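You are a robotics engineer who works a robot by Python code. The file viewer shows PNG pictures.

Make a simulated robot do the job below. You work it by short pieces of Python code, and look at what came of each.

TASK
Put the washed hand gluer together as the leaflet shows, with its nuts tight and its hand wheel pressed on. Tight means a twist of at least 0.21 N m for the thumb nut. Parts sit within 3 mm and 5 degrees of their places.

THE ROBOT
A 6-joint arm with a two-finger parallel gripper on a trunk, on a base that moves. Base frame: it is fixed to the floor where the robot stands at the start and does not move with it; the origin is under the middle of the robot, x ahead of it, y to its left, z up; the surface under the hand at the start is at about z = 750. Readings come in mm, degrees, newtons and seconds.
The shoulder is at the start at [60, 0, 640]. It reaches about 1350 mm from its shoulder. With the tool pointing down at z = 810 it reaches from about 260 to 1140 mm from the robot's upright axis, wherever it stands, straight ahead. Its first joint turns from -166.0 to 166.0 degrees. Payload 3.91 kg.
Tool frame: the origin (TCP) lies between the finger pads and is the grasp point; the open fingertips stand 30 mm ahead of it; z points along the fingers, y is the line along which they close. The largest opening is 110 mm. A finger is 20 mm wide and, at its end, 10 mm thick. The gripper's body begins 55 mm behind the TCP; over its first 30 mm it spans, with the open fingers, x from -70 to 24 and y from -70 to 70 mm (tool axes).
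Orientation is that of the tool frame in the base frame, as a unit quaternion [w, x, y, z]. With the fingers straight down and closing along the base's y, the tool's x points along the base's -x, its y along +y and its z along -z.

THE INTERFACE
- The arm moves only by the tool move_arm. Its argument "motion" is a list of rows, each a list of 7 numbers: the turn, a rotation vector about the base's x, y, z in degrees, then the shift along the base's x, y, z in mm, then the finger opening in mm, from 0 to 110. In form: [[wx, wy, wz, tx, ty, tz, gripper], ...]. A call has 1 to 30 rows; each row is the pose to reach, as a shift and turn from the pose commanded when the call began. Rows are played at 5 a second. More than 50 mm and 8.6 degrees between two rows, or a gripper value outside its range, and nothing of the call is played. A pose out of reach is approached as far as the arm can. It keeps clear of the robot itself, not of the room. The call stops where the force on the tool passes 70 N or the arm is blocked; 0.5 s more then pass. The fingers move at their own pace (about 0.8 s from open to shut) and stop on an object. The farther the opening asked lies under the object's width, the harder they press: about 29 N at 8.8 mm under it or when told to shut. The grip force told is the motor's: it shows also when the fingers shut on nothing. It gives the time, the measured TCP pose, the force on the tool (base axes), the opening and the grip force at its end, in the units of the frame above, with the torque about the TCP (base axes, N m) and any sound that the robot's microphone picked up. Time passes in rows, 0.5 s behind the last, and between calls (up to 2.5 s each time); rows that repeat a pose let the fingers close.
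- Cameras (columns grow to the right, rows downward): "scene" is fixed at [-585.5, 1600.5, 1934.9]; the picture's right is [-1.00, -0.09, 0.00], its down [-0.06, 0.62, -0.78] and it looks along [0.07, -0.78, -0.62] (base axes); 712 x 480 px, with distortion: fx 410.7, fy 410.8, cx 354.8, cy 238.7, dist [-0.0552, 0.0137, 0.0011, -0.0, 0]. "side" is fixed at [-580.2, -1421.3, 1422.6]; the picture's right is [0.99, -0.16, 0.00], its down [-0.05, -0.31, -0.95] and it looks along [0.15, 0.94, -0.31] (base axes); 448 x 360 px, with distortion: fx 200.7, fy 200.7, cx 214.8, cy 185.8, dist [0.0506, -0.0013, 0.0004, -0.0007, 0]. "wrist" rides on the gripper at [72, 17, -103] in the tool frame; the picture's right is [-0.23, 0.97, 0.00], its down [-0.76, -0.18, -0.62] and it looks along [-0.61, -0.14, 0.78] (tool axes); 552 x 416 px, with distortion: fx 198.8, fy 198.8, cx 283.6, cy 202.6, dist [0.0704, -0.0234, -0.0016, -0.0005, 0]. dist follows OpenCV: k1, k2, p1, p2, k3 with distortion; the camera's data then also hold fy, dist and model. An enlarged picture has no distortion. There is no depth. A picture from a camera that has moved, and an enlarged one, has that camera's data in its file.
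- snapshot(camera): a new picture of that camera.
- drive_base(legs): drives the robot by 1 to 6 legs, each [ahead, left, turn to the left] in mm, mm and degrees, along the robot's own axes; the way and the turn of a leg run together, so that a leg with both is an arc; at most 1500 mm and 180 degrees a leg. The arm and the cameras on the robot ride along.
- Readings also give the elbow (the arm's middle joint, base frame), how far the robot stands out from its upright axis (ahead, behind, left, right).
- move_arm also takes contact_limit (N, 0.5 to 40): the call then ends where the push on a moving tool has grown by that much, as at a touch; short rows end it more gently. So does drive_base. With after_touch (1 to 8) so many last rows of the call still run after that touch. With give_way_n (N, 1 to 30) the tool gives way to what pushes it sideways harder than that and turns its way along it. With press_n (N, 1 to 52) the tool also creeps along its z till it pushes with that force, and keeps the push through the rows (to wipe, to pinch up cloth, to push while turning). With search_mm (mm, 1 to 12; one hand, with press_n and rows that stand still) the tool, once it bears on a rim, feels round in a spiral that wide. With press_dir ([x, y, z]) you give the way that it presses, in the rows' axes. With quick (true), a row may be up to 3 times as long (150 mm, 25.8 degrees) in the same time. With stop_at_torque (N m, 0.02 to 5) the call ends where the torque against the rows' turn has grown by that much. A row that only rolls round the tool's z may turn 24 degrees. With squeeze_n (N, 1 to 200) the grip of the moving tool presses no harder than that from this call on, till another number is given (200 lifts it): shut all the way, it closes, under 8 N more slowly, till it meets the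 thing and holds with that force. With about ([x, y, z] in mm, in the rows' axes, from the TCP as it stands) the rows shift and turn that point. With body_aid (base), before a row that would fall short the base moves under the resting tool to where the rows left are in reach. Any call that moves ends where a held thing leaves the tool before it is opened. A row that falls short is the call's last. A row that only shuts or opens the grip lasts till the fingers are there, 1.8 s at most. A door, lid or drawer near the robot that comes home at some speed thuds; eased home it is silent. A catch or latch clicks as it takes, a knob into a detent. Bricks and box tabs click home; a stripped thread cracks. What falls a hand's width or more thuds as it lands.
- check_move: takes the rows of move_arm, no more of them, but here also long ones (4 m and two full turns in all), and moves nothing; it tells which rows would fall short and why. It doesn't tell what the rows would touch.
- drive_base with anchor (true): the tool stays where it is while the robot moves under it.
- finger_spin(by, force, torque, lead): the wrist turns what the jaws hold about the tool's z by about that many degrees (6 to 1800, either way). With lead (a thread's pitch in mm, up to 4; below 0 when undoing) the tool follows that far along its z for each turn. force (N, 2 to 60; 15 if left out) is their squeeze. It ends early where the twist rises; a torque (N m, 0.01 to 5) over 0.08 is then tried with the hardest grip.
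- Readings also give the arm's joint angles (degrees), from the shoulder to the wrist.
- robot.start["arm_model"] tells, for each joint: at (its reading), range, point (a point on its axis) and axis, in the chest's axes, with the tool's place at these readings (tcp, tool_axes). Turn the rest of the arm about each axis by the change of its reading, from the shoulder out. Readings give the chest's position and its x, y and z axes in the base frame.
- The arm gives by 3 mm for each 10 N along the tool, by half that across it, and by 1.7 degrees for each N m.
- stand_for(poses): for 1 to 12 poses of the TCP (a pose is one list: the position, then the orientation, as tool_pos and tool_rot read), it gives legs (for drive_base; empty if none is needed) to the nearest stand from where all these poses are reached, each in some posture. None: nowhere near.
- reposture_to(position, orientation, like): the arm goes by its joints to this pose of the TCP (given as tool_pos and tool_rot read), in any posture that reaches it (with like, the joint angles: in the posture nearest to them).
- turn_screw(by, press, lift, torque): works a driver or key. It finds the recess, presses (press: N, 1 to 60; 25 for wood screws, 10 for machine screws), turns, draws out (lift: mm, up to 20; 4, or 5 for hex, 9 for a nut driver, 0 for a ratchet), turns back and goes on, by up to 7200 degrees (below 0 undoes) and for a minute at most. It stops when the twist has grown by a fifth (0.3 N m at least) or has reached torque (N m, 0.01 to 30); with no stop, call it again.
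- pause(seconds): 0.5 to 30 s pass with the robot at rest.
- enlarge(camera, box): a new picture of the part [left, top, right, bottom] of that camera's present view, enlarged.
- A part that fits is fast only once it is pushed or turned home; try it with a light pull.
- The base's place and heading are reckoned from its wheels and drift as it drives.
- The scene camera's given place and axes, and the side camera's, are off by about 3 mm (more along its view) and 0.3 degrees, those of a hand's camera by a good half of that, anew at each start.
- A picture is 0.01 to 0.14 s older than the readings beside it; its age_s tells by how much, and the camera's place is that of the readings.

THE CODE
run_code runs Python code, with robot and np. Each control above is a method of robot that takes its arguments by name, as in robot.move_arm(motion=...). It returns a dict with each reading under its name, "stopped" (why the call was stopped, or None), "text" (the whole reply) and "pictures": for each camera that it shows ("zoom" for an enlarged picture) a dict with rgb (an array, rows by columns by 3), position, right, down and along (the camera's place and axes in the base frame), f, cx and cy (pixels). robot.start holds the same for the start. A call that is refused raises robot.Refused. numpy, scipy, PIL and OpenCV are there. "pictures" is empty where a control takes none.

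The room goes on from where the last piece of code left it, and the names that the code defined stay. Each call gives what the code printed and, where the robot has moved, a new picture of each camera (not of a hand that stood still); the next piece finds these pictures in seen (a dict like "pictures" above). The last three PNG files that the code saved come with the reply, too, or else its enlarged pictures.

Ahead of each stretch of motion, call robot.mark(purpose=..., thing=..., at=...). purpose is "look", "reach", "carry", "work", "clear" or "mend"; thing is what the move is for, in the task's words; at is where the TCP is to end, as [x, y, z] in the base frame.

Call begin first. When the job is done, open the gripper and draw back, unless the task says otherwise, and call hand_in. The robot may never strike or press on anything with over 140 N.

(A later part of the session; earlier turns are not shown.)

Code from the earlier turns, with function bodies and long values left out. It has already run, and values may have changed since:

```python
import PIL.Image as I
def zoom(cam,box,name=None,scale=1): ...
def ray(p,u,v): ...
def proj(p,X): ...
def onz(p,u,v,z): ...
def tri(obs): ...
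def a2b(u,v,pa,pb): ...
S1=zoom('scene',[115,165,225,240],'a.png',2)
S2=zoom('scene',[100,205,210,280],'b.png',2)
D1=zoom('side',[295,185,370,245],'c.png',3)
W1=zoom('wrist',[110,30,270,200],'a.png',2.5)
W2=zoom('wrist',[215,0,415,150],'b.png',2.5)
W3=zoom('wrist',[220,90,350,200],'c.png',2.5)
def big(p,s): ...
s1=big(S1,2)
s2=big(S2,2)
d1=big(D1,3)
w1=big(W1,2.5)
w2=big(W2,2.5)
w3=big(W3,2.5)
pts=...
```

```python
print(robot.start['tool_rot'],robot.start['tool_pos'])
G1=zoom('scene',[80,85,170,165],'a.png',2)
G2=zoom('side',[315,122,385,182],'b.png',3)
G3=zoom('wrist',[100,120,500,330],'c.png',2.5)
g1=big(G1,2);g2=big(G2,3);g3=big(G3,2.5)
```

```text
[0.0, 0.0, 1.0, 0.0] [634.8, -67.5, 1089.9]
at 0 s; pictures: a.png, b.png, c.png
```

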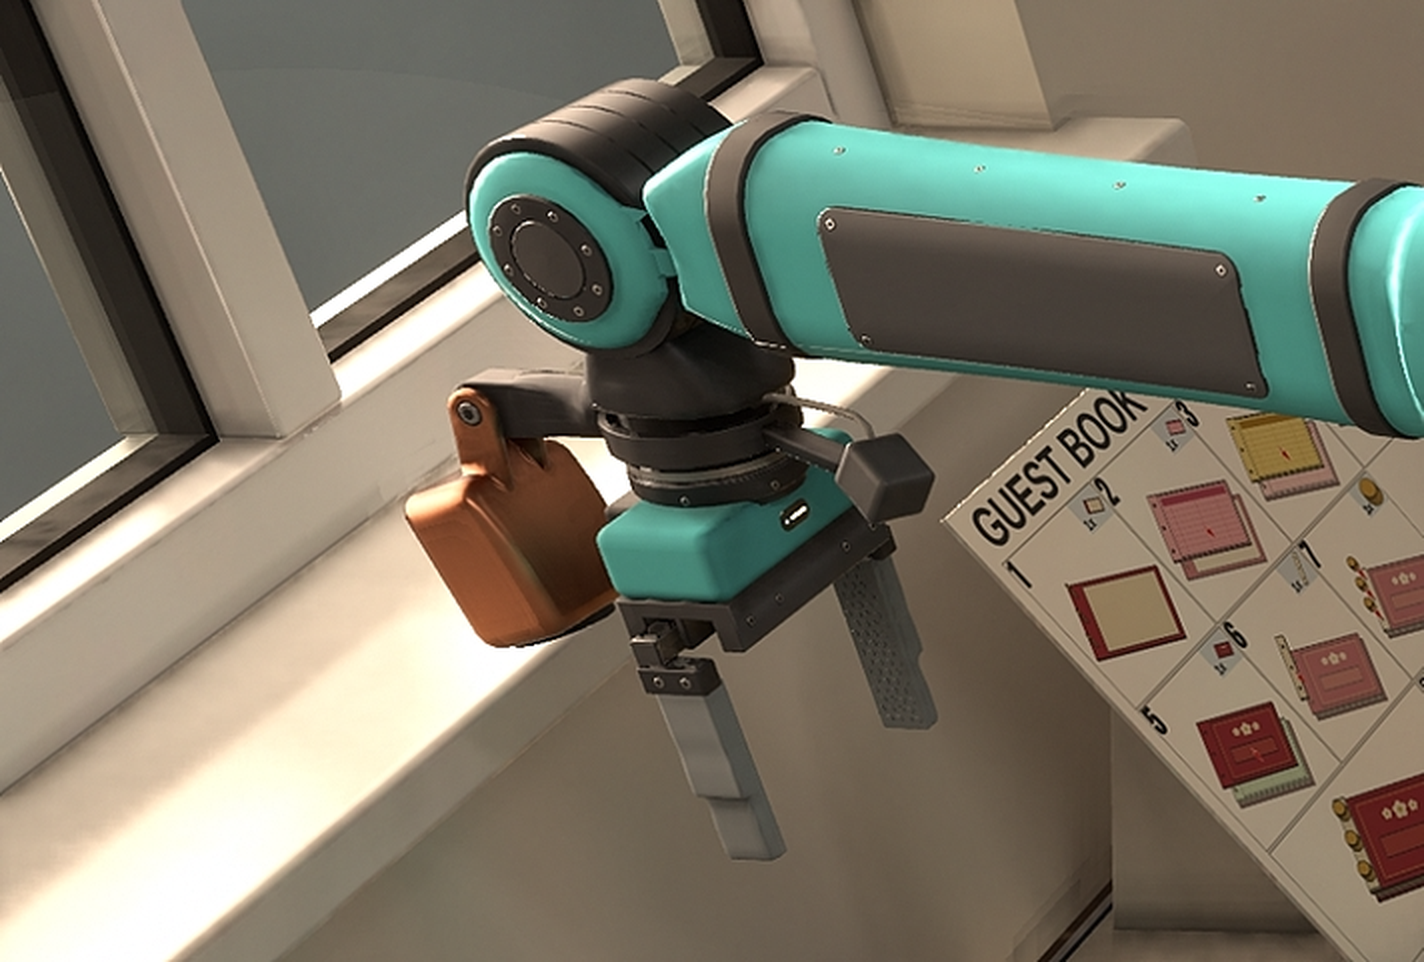

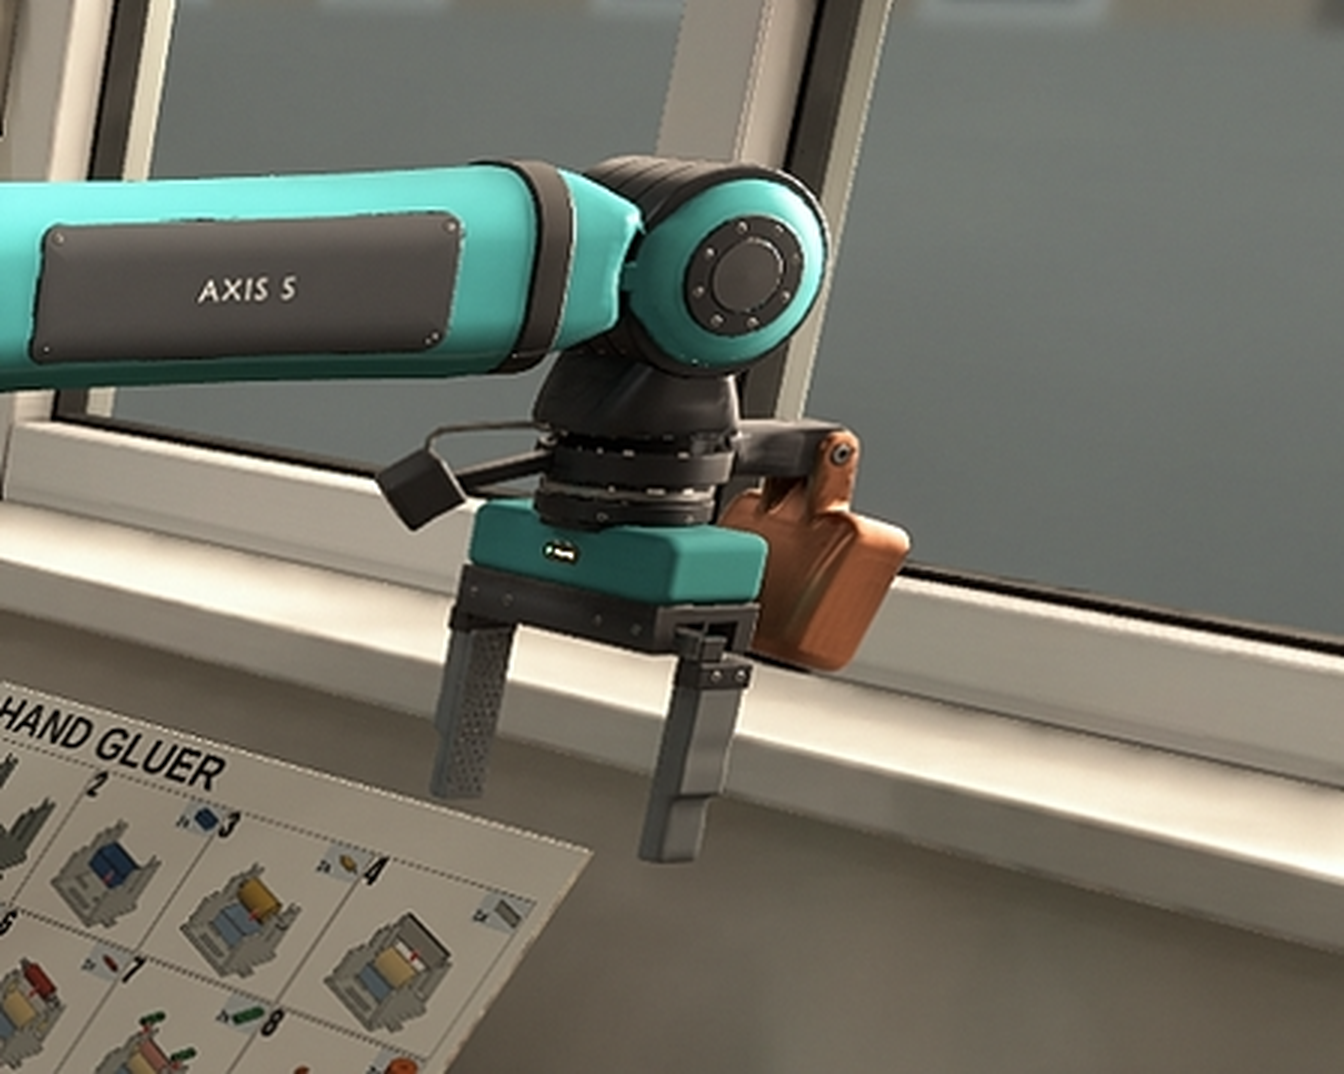

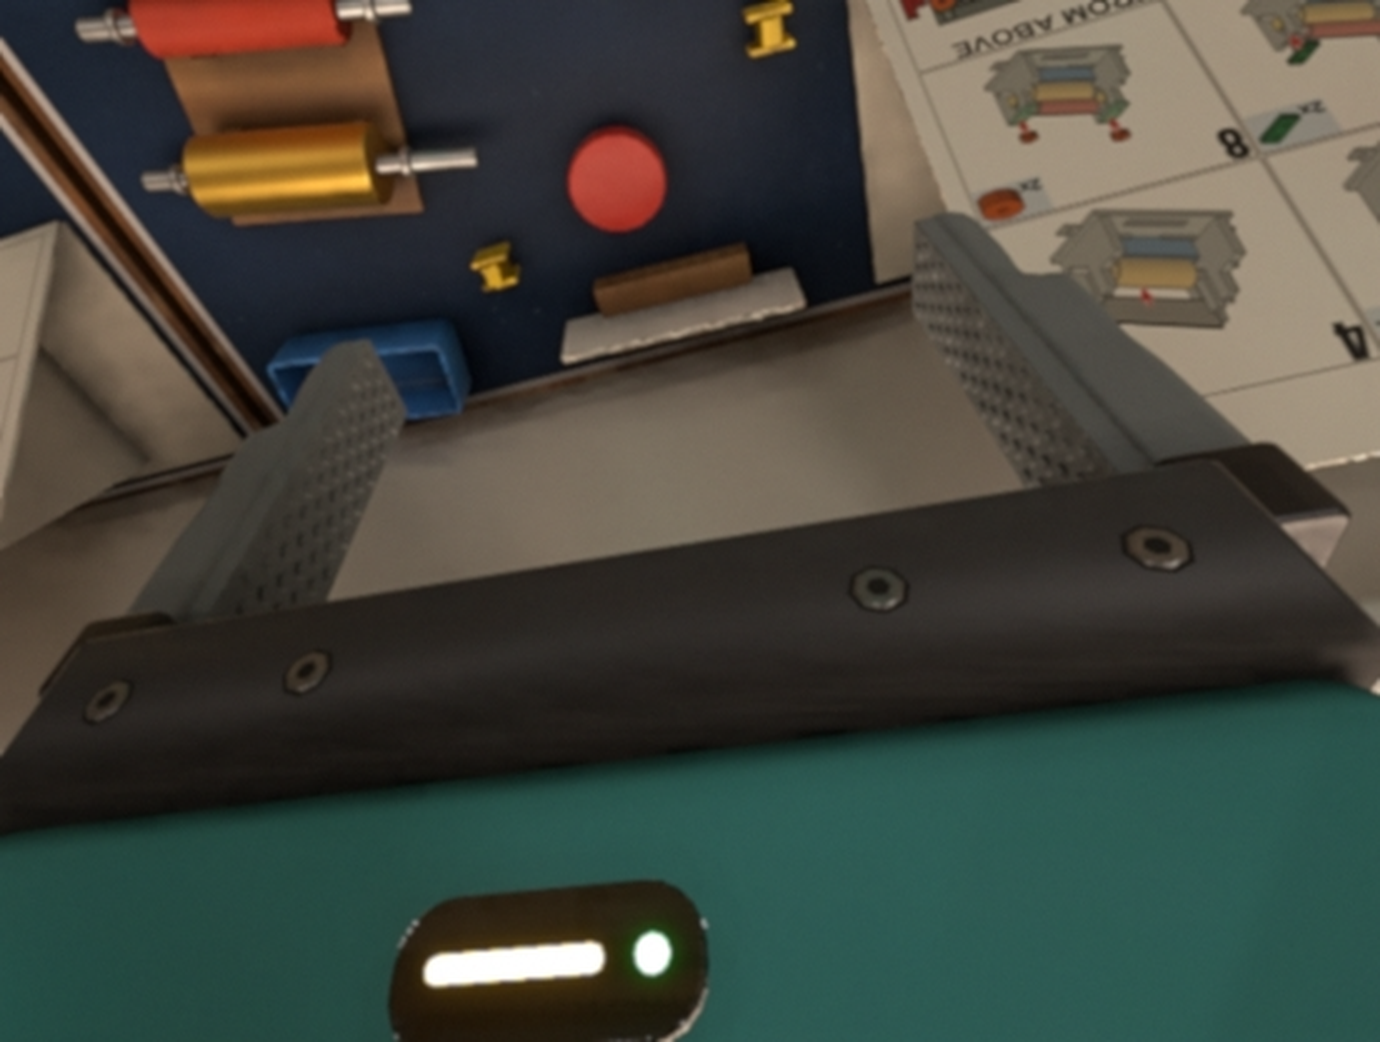

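```python
from scipy.spatial.transform import Rotation as Ro
from PIL import ImageDraw
def q2R(q): return Ro.from_quat([q[1],q[2],q[3],q[0]]).as_matrix()
def R2q(R):
    x,y,z,w=Ro.from_matrix(R).as_quat();return [w,x,y,z]
def boxE(lo,hi,R=np.eye(3),t=np.zeros(3)):
    c=np.array([[x,y,z] for x in (lo[0],hi[0]) for y in (lo[1],hi[1]) for z in (lo[2],hi[2])],float)@R.T+t
    return [(c[i],c[j]) for i in range(8) for j in range(i+1,8) if bin(i^j).count('1')==1]
def draw(p,edges,name,pts=(),col=(0,255,0),crop=None,sc=1,gain=1):
    im=I.fromarray(np.clip(p['rgb'].astype(float)*gain,0,255).astype(np.uint8))
    ox=oy=0
    if crop is not None: im=im.crop(crop);ox,oy=crop[:2]
    if sc!=1: im=im.resize((int(im.width*sc),int(im.height*sc)),I.LANCZOS)
    d=ImageDraw.Draw(im)
    f=lambda X:(proj(p,X)-[ox,oy]+.5)*sc-.5
    for e in edges:
        a,b=e[0],e[1]
        if (a-p['position'])@p['along']<5 or (b-p['position'])@p['along']<5: continue
        d.line([tuple(f(a)),tuple(f(b))],fill=e[2] if len(e)>2 else col,width=1)
    for X in pts:
        u,v=f(X);d.line([u-5,v,u+5,v],fill=(255,0,255));d.line([u,v-5,u,v+5],fill=(255,0,255))
    if name: im.save(name)
    return im
R0=q2R(robot.start['tool_rot']);P0=np.array(robot.start['tool_pos'])
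def gripE(R,P,g):
    E=[]
    for s in (1,-1):
        E+=boxE([-10,s*g/2,5],[10,s*(g/2+10),30],R,P)
        E+=boxE([-10,s*g/2,-45],[10,s*(g/2+16),5],R,P)
    E+=boxE([-20,-64,-100],[20,64,-55],R,P)
    return E
E=gripE(R0,P0,109.7)
draw(g1,E,'a.png');draw(g2,E,'b.png');draw(g3,E[:48],'c.png')
for nm,o in dict(cam=[(g1,885,480),(g2,420,485)]).items():
    X,e=tri(o);print(nm,R0.T@(X-P0),e)
# orange housing: assume y=+-45 planes
def onplane(p,u,v,n,X0):
    o,d=ray(p,u,v);n=np.array(n,float);return o+d*((np.array(X0)-o)@n)/(d@n)
for yy in (30,45):
  print(yy,[R0.T@(onplane(g1,u,v,[0,1,0],P0+[0,yy,0])-P0) for u,v in [(405,505),(490,643),(548,625),(468,410)]])
  print(yy,[R0.T@(onplane(g2,u,v,[0,1,0],P0+[0,-yy,0])-P0) for u,v in [(912,540),(845,668),(795,655),(841,453)]])
```

```text
cam [  83.8   16.2 -114.7] [0.57, 0.57]
30 [array([-108.7,   30. , -103.4]), array([-96.9,  30. , -46.5]), array([-69.2,  30. , -55.3]), array([ -66.6,   30. , -143.2])]
30 [array([-111.3,  -30. ,  -93.5]), array([-93. , -30. , -40.4]), array([-67.7, -30. , -46.7]), array([ -68.5,  -30. , -130.3])]
45 [array([ -96.5,   45. , -110.2]), array([-84.9,  45. , -53.9]), array([-57.4,  45. , -62.5]), array([ -54.8,   45. , -149.6])]
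45 [array([-96.3, -45. , -96.2]), array([-78.2, -45. , -43.7]), array([-53.2, -45. , -49.9]), array([ -54. ,  -45. , -132.6])]
at 0 s; pictures: a.png, b.png, c.png
```

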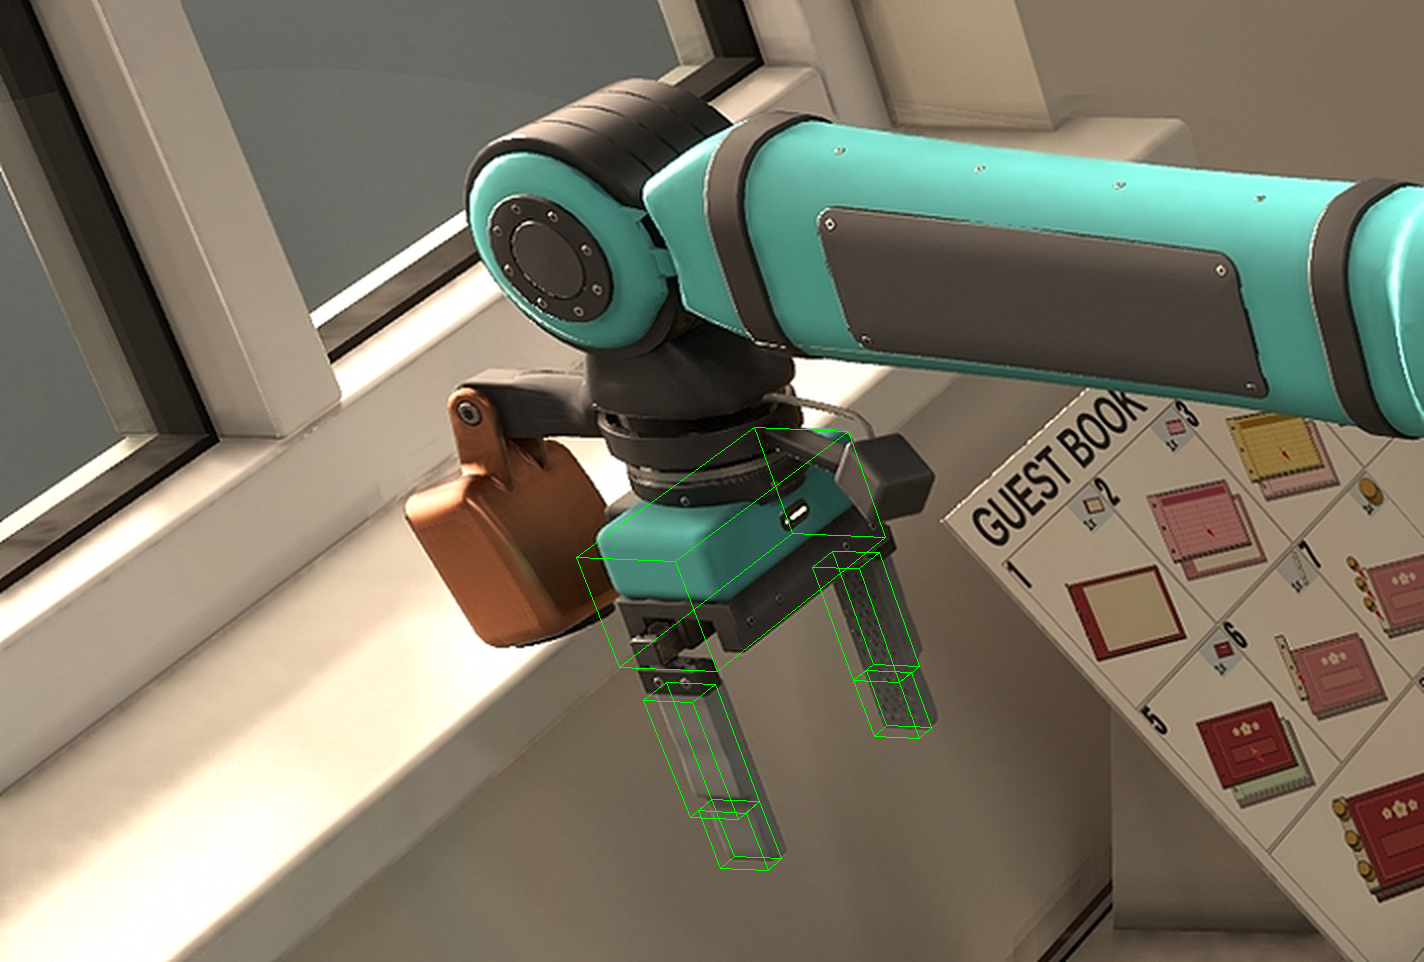

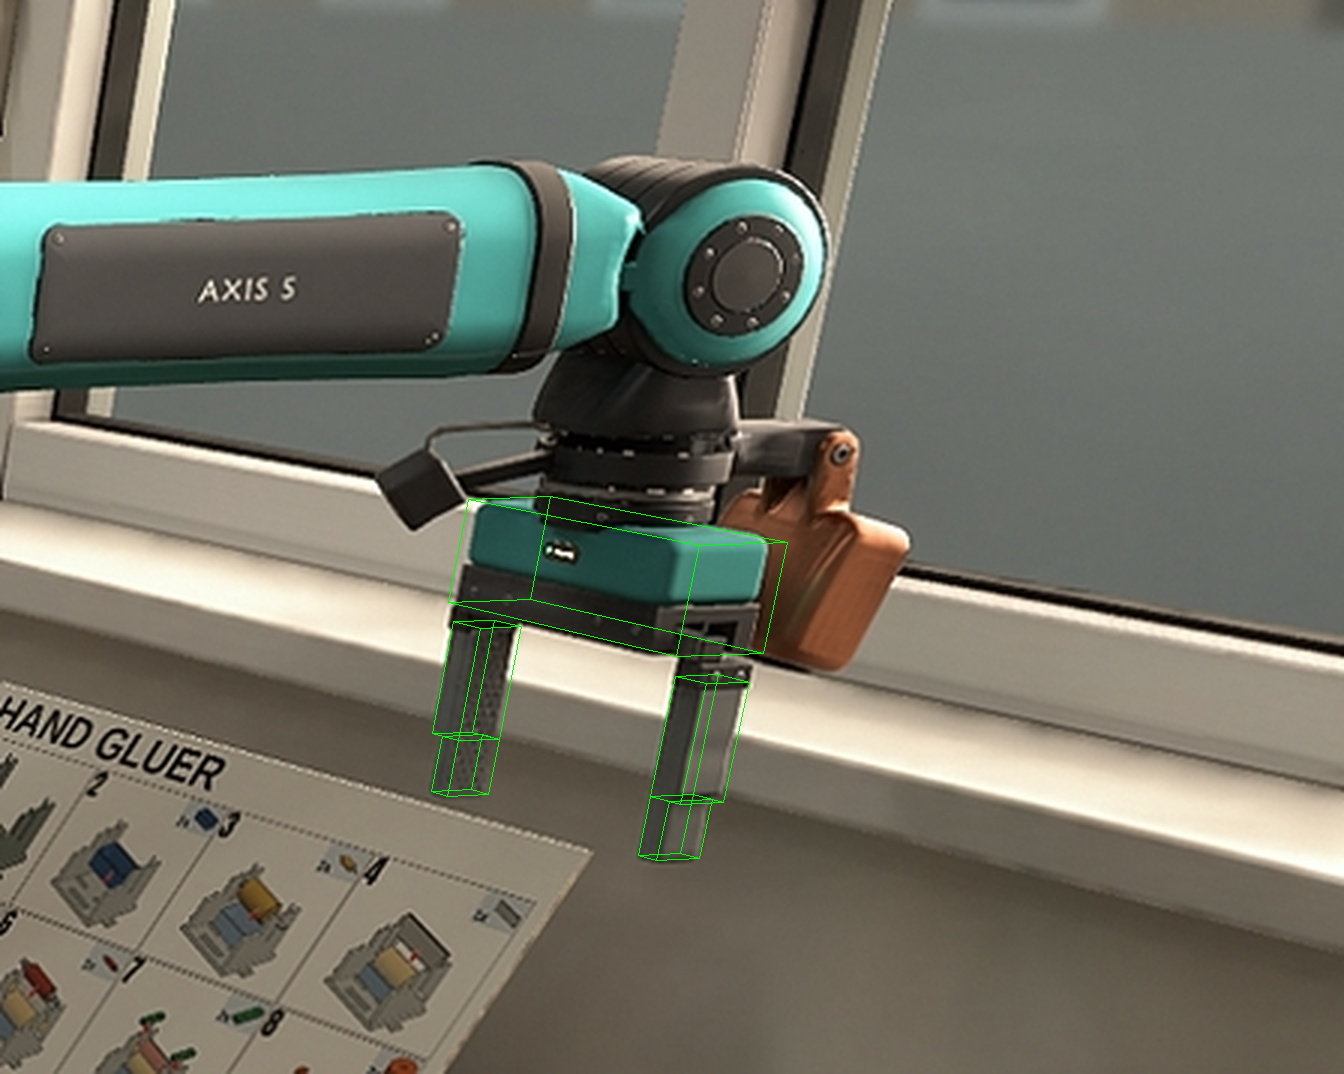

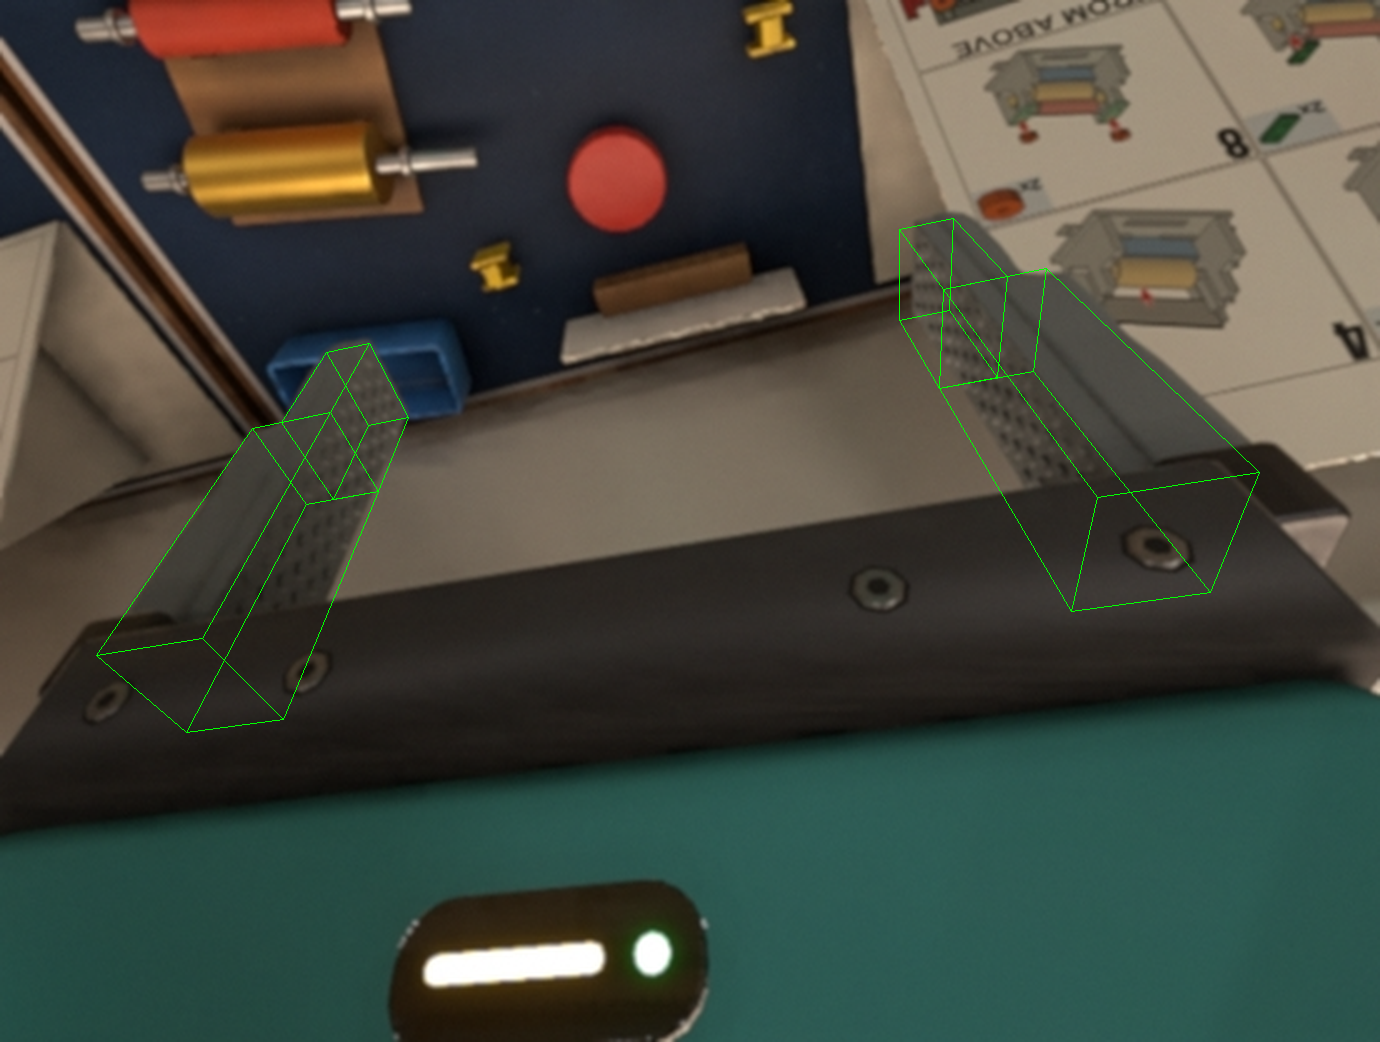

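```python
A=zoom('scene',[0,90,240,300],'a.png',2);a1=big(A,2)
B=zoom('side',[270,120,448,280],'b.png',3);b1=big(B,3)
D2=zoom('side',[340,185,415,245],'c.png',3);d2=big(D2,3)
```

```text
at 0 s; pictures: a.png, b.png, c.png
```

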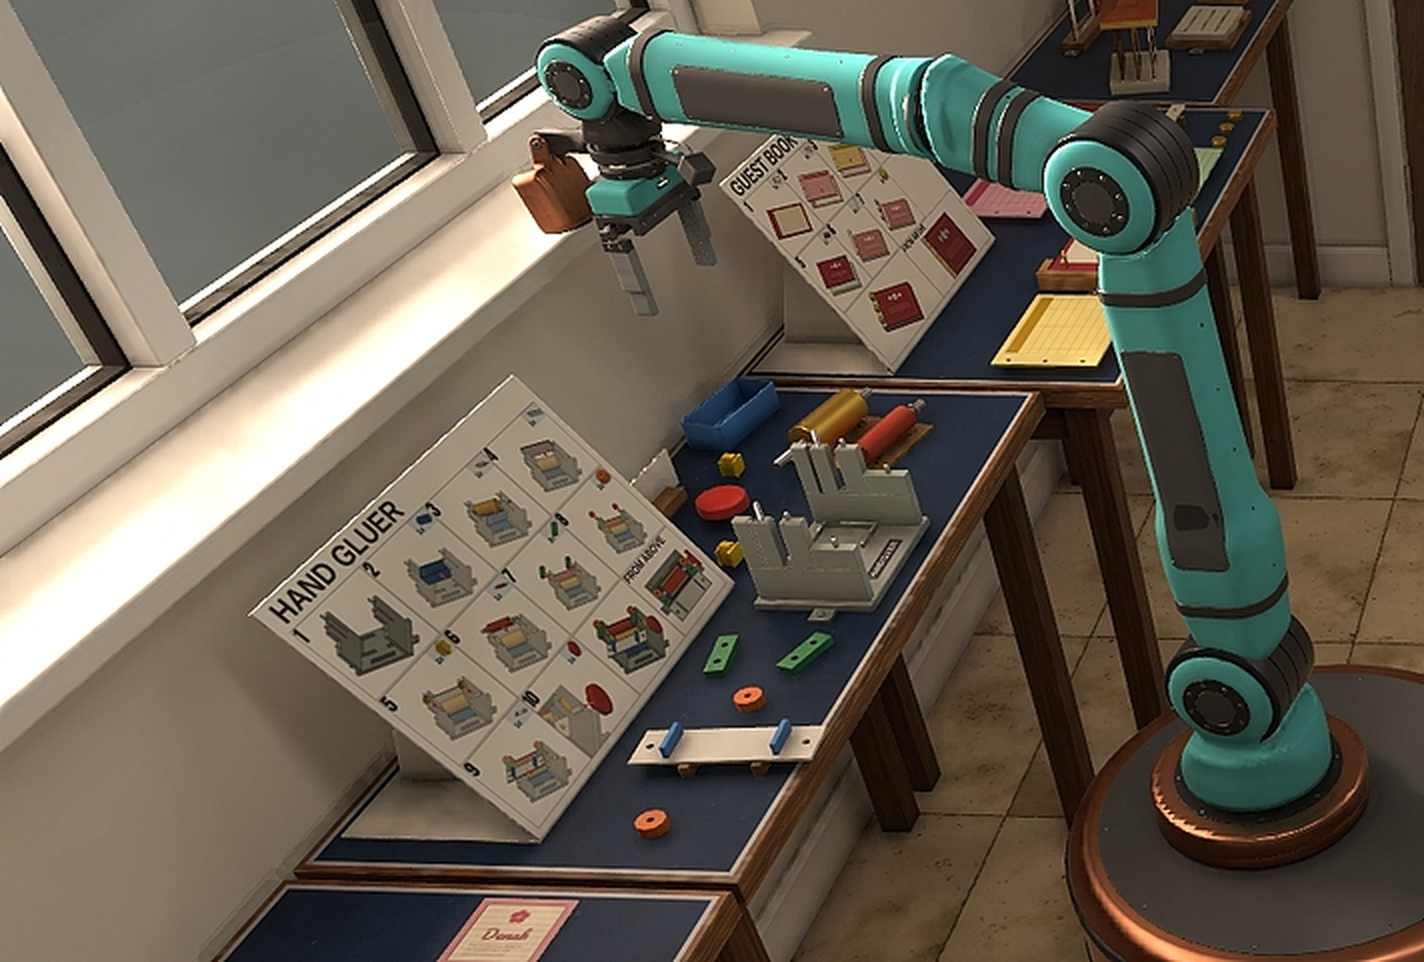

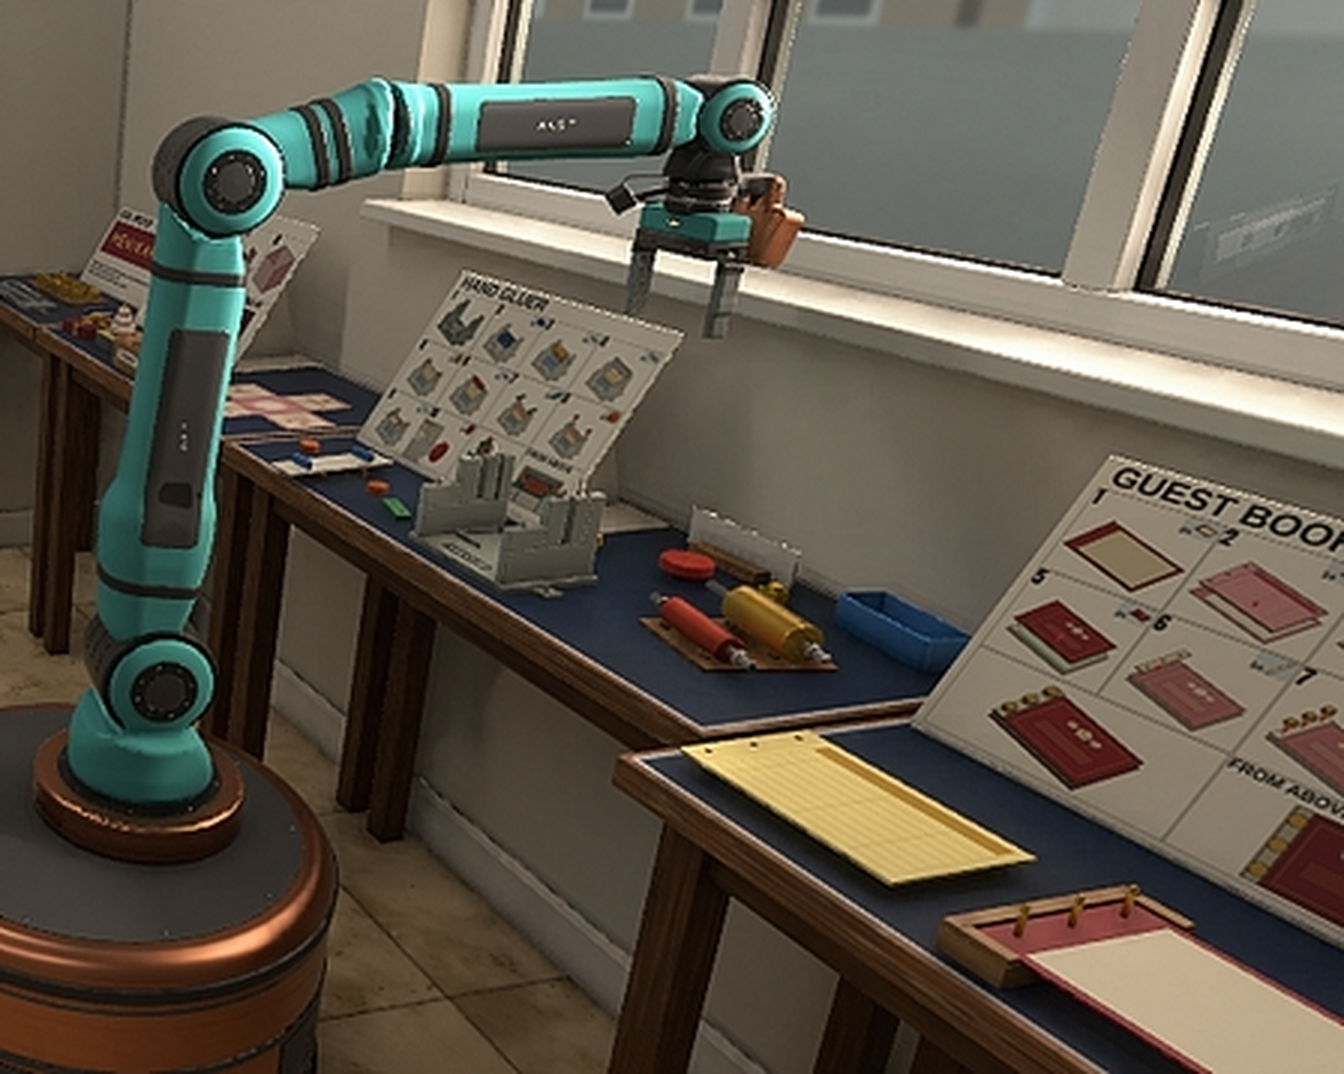

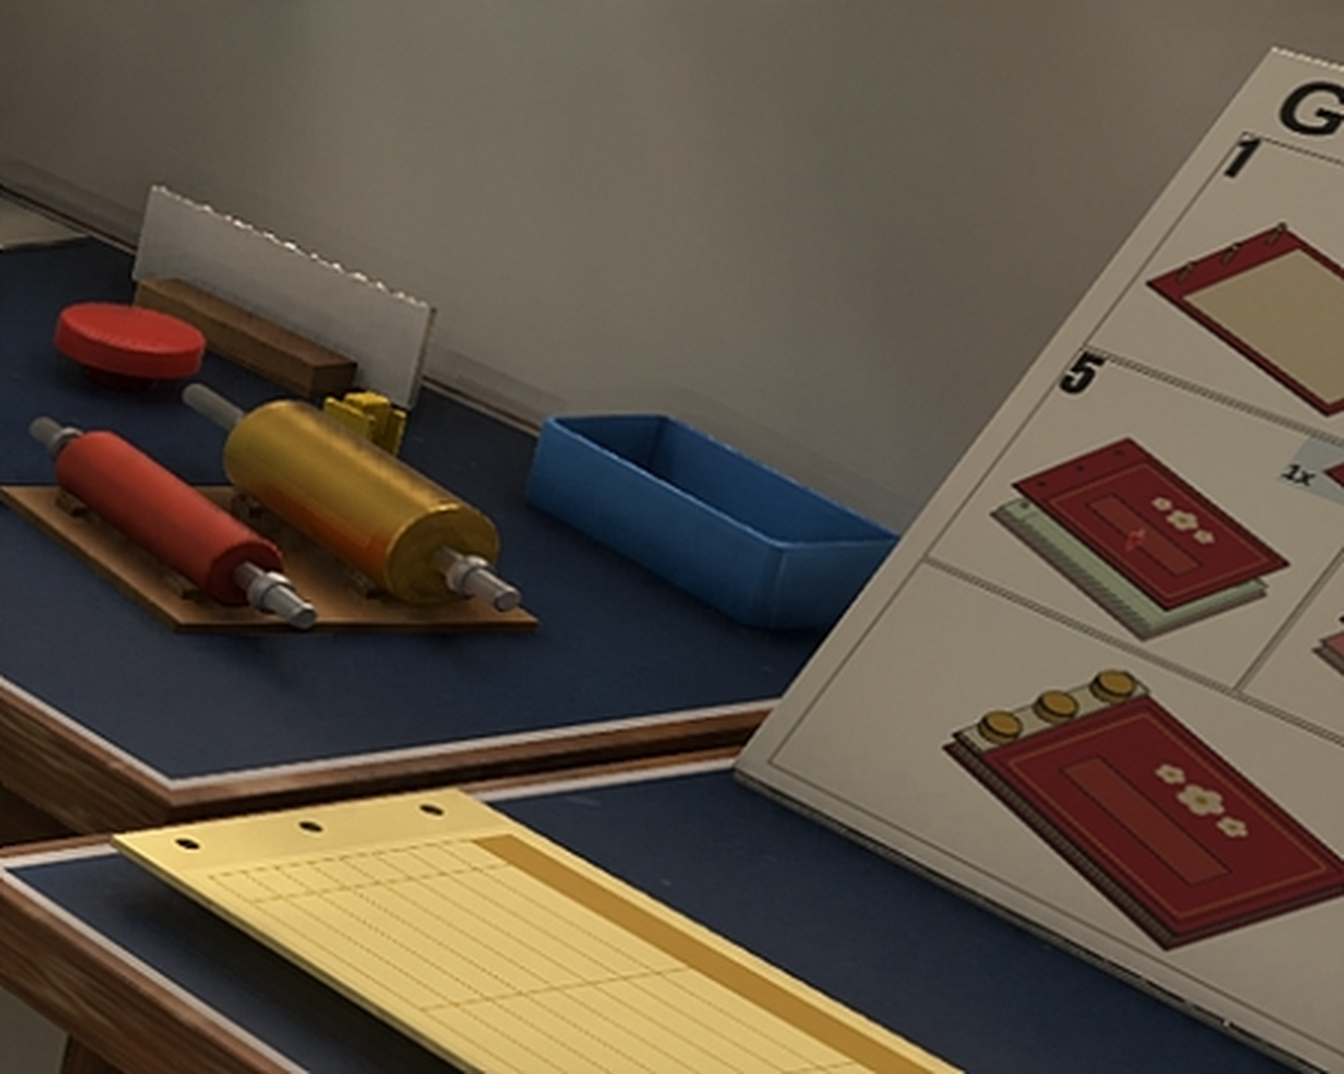

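```python
pts2={
'tray near+y':[(s1,372,215),(d2,548,419),(w1,927,887)],
'tray far+y':[(s1,263,205),(d2,668,416),(w1,957,1005)],
'tray near-y':[(s1,520,84),(d2,778,546),(w1,613,919)],
'leaf TR':[(a1,513,375),(b1,683,335)],
'leaf TL':[(a1,249,612),(b1,463,270)],
'guest TL':[(a1,721,184),(b1,1111,455)],
'mullion':[(a1,480,143),(b1,1062,287)],
'mullion2':[(a1,483,128),(b1,1062,275)],
}
for k,v in pts2.items(): print(k,*tri(v))
print('leaf BR',onz(a1,737,581,752),'BL',onz(a1,541,840,752))
print('table back',onz(a1,298,868,750),onz(a1,745,375,750),onz(d2,430,378,750),'front',onz(a1,742,880,750),onz(a1,1043,392,750))
# sill front edge line: intersect planes
def linefrom(obsA,obsB):
    N=[];D=[]
    for p,u1,v1,u2,v2 in (obsA,obsB):
        o,da=ray(p,u1,v1);_,db=ray(p,u2,v2);n=np.cross(da,db);n/=np.linalg.norm(n);N.append(n);D.append(n@o)
    out=[]
    for y in (-400,0,400):
        A=np.array([[N[0][0],N[0][2]],[N[1][0],N[1][2]]]);b=np.array([D[0]-N[0][1]*y,D[1]-N[1][1]*y]);x,z=np.linalg.solve(A,b);out.append(np.array([x,y,z]))
    return out
print('sill',linefrom((a1,0,712,520,262),(b1,365,203,1340,436)))
for nm,(u,v) in dict(cap1a=(575,324),cap1b=(554,371),cap2a=(827,317),cap2b=(773,361)).items(): print(nm,onz(s2,u,v,758))
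print('nuts',onz(s2,641,467,764),onz(s2,366,819,764))
print('feed holes',onz(s2,364,611,768),onz(s2,807,598,768))
```

```text
tray near+y [ 767.  -230.9  786.9] [4.77, 1.76, 5.21]
tray far+y [ 819.2 -237.5  787.1] [3.04, 0.9, 3.32]
tray near-y [ 754.2 -348.1  787.7] [2.78, 1.25, 2.35]
leaf TR [ 759.9   52.2 1016.4] [2.36, 2.36]
leaf TL [ 734.6  472.3 1019.2] [2.96, 2.96]
guest TL [ 789.8 -435.3 1017.8] [0.88, 0.88]
mullion [ 930.4 -243.2 1136.3] [6.46, 6.46]
mullion2 [ 922.  -246.9 1151.2] [7.78, 7.78]
leaf BR [618.   31.1 752. ] BL [593.3 455.8 752. ]
table back [799.3 511.  750. ] [ 845.4 -430.8  750. ] [ 830.3 -117.9  750. ] front [378.7 487.6 750. ] [ 430.8 -423.5  750. ]
sill [array([ 855.5, -400. , 1066.6]), array([ 819.9,    0. , 1068.6]), array([ 784.4,  400. , 1070.6])]
cap1a [566.6 154.5 758. ]
cap1b [559.9 183.1 758. ]
cap2a [473.3 141.4 758. ]
cap2b [480.9 169.6 758. ]
nuts [493.7 242.1 764. ] [493.6 431.4 764. ]
feed holes [547.5 333.1 768. ] [395.9 311.8 768. ]
at 0 s; pictures: none, as the robot has not moved
```

```python
A=zoom('side',[280,235,400,335],'a.png',3);a2=big(A,3)
B=zoom('side',[290,135,365,195],'b.png',3);b2=big(B,3)
C=zoom('scene',[140,85,250,165],'c.png',2);c2=big(C,2)
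```

```text
at 0 s; pictures: a.png, b.png, c.png
```

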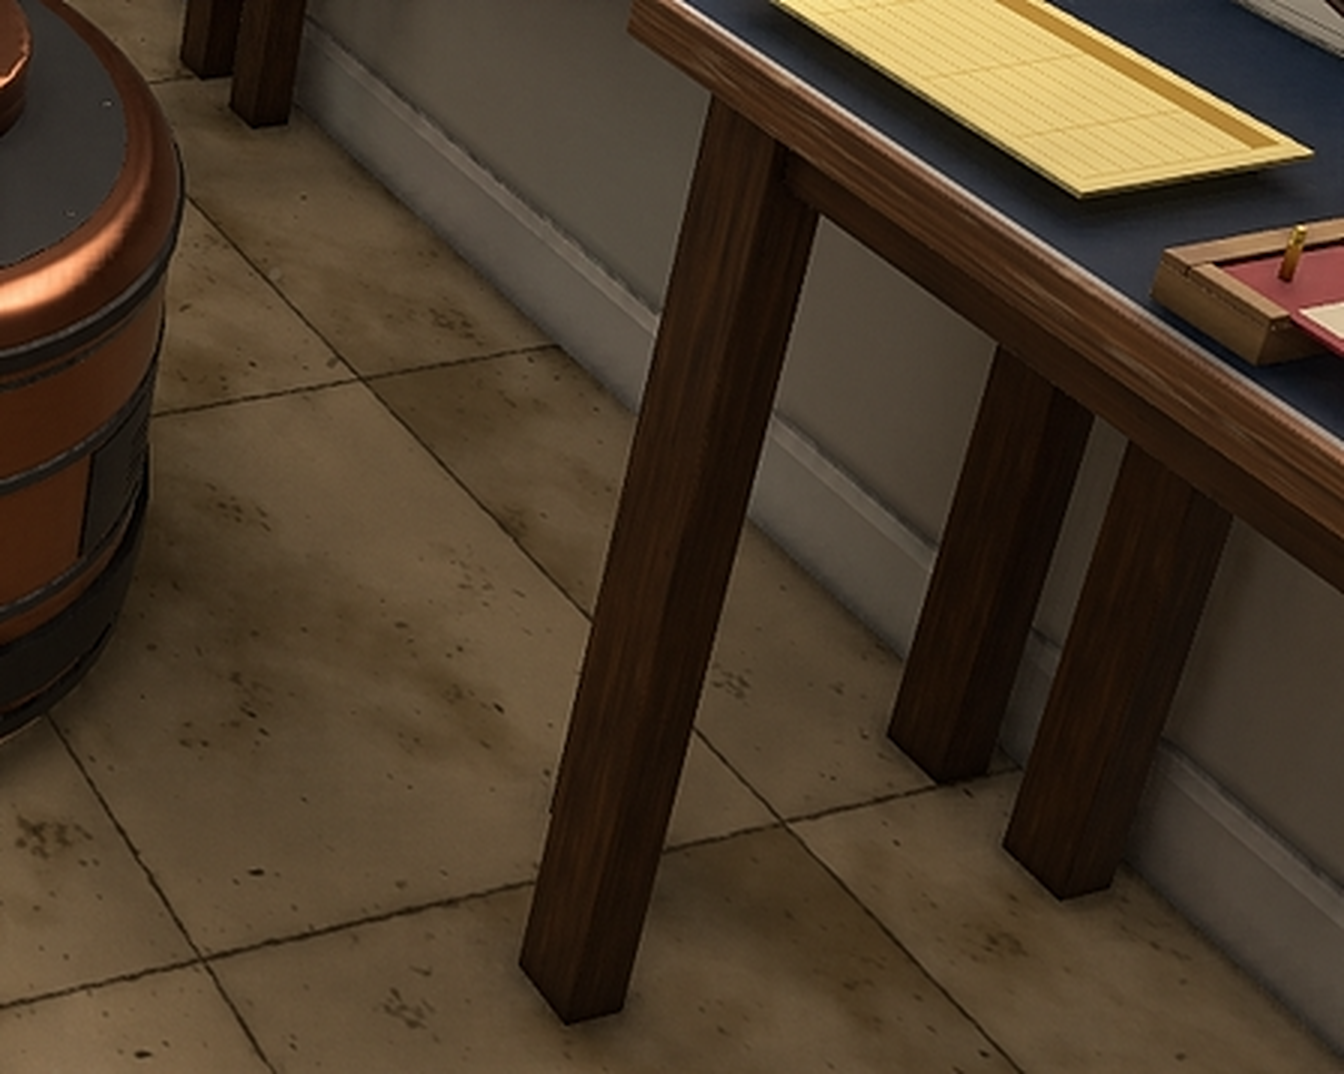

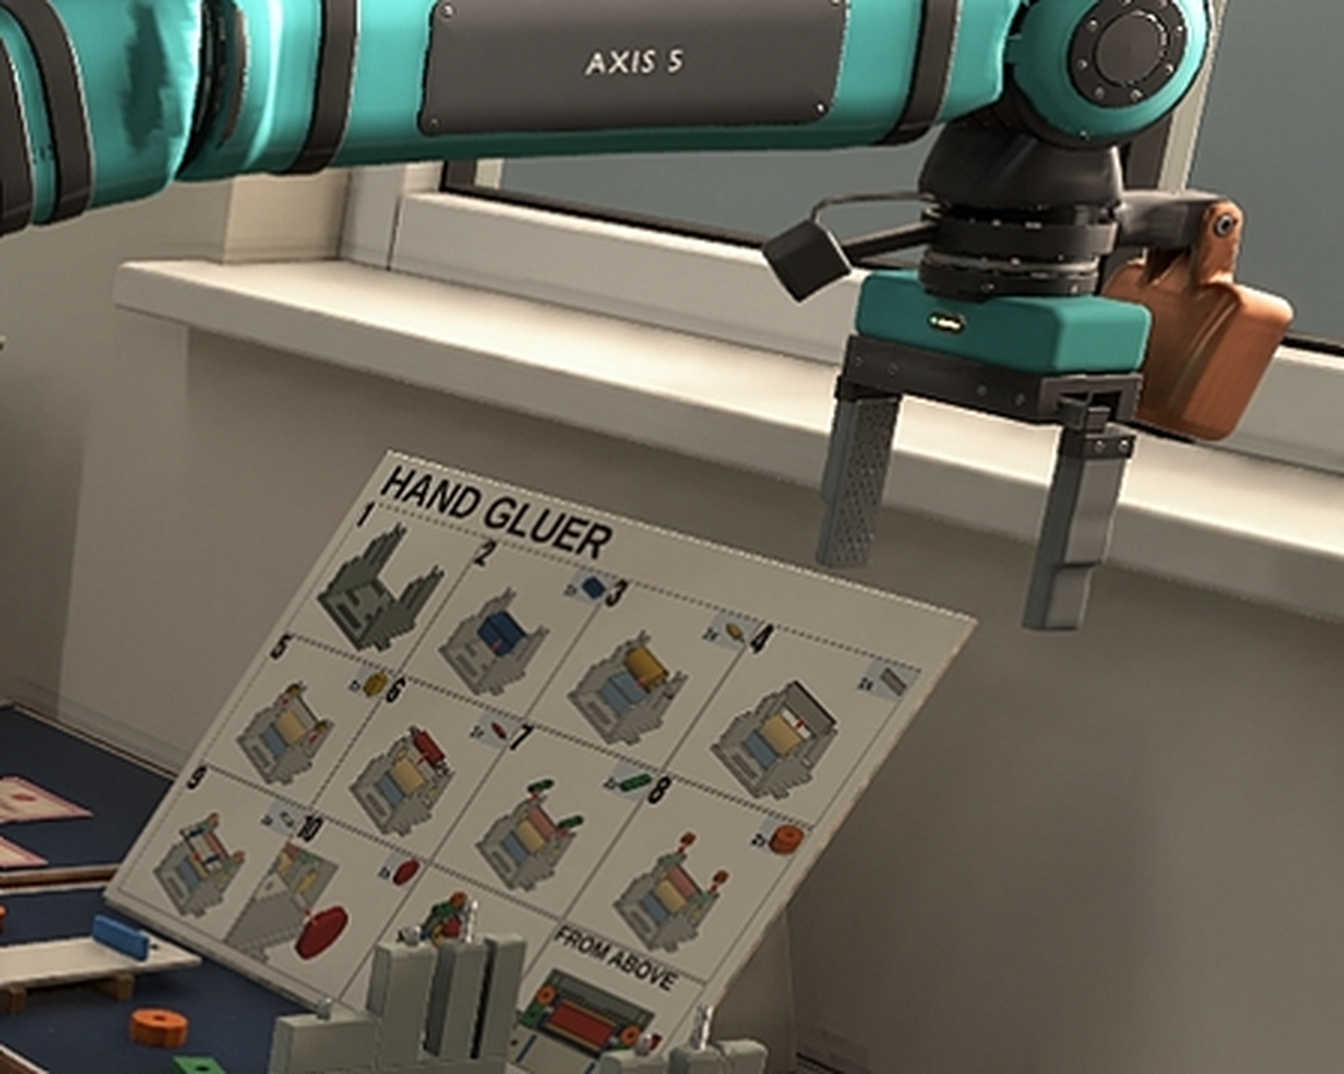

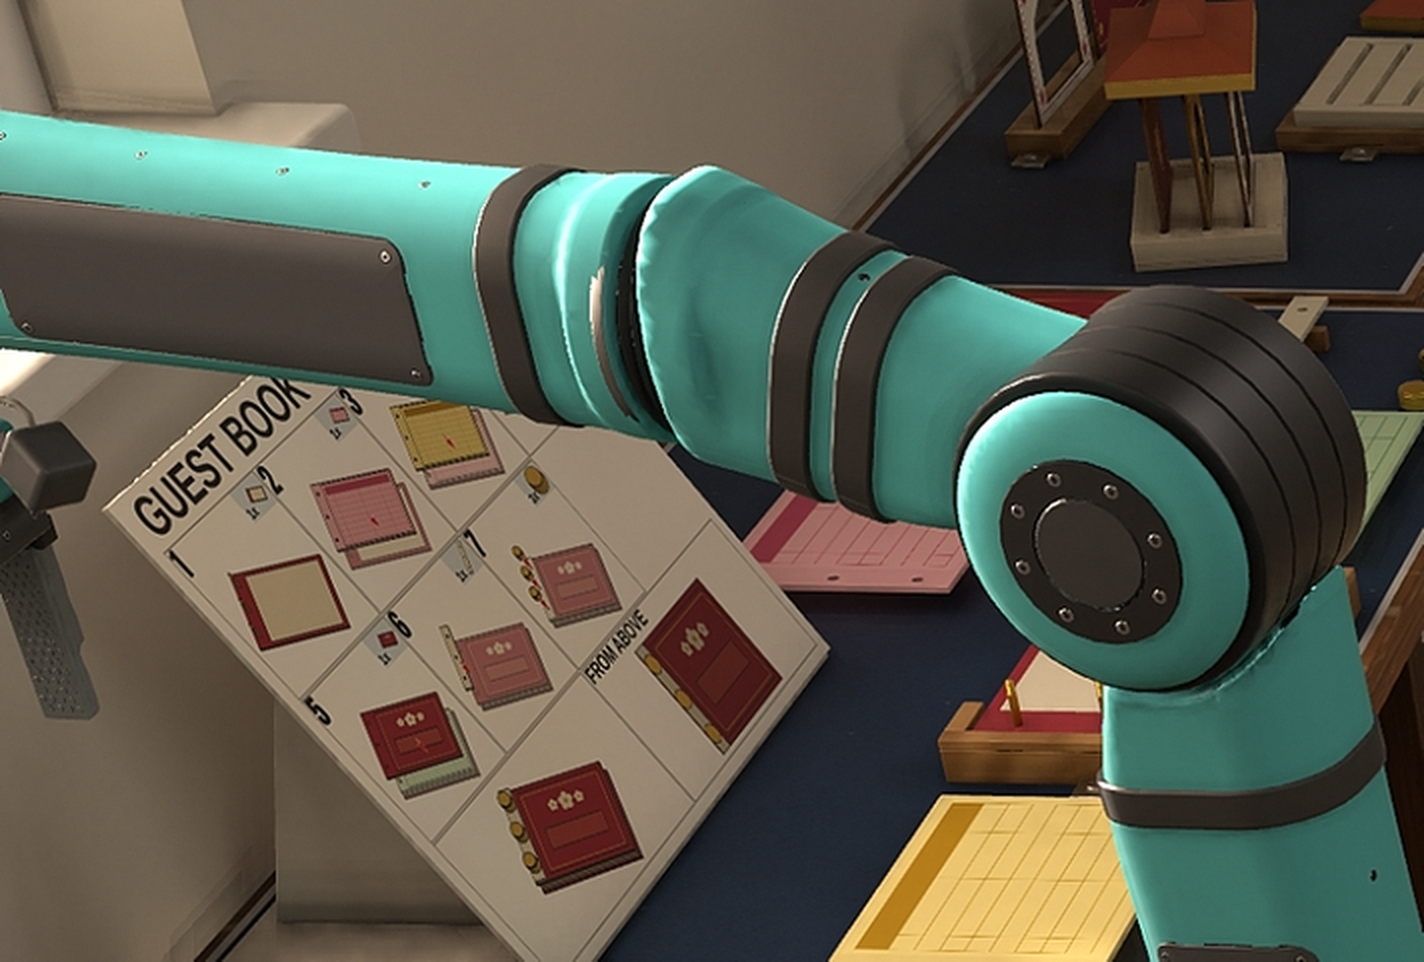

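```python
for u,v in [(300,110),(560,345),(880,637),(1300,1030)]: print(onz(a2,u,v,0))
print('legs',onz(a2,570,1024,0),onz(a2,945,785,0),onz(a2,990,774,0))
print('sill',linefrom((a1,0,712,520,262),(b2,120,267,1340,550)))
print('sill low',linefrom((a1,0,752,520,292),(b2,115,304,1340,614)))
for z in (1060,1075,1090):
    print(z,onz(c2,218,113,z),onz(c2,346,104,z),onz(b2,222,264,z),onz(b2,120,267,z))
```

```text
[796.5 474.3   0. ]
[823.6  87.9   0. ]
[ 845.4 -258.     0. ]
[ 859.1 -582.7    0. ]
legs [ 388.9 -502.     0. ] [ 783.6 -384.     0. ] [ 824.2 -381.2    0. ]
sill [array([ 844.5, -400. , 1074.1]), array([ 812.8,    0. , 1073.5]), array([ 781. ,  400. , 1072.9])]
sill low [array([ 848. , -400. , 1045.2]), array([ 815.9,    0. , 1045.9]), array([ 783.8,  400. , 1046.6])]
1060 [ 929.7 -847.5 1060. ] [ 867.6 -867.7 1060. ] [ 872.7  881.6 1060. ] [ 796.   879.9 1060. ]
1075 [ 903.7 -805.5 1075. ] [ 842.6 -825.4 1075. ] [ 812.6  786.4 1075. ] [ 739.1  784.7 1075. ]
1090 [ 877.8 -763.6 1090. ] [ 817.7 -783.  1090. ] [ 752.5  691.1 1090. ] [ 682.1  689.5 1090. ]
at 0 s; pictures: none, as the robot has not moved
```

```python
A=zoom('wrist',[440,200,552,330],'a.png',2);w4=big(A,2)
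B=zoom('wrist',[0,290,130,416],'b.png',2);w5=big(B,2)
C=zoom('scene',[0,130,110,230],'c.png',2);c3=big(C,2)
```

```text
at 0 s; pictures: a.png, b.png, c.png
```

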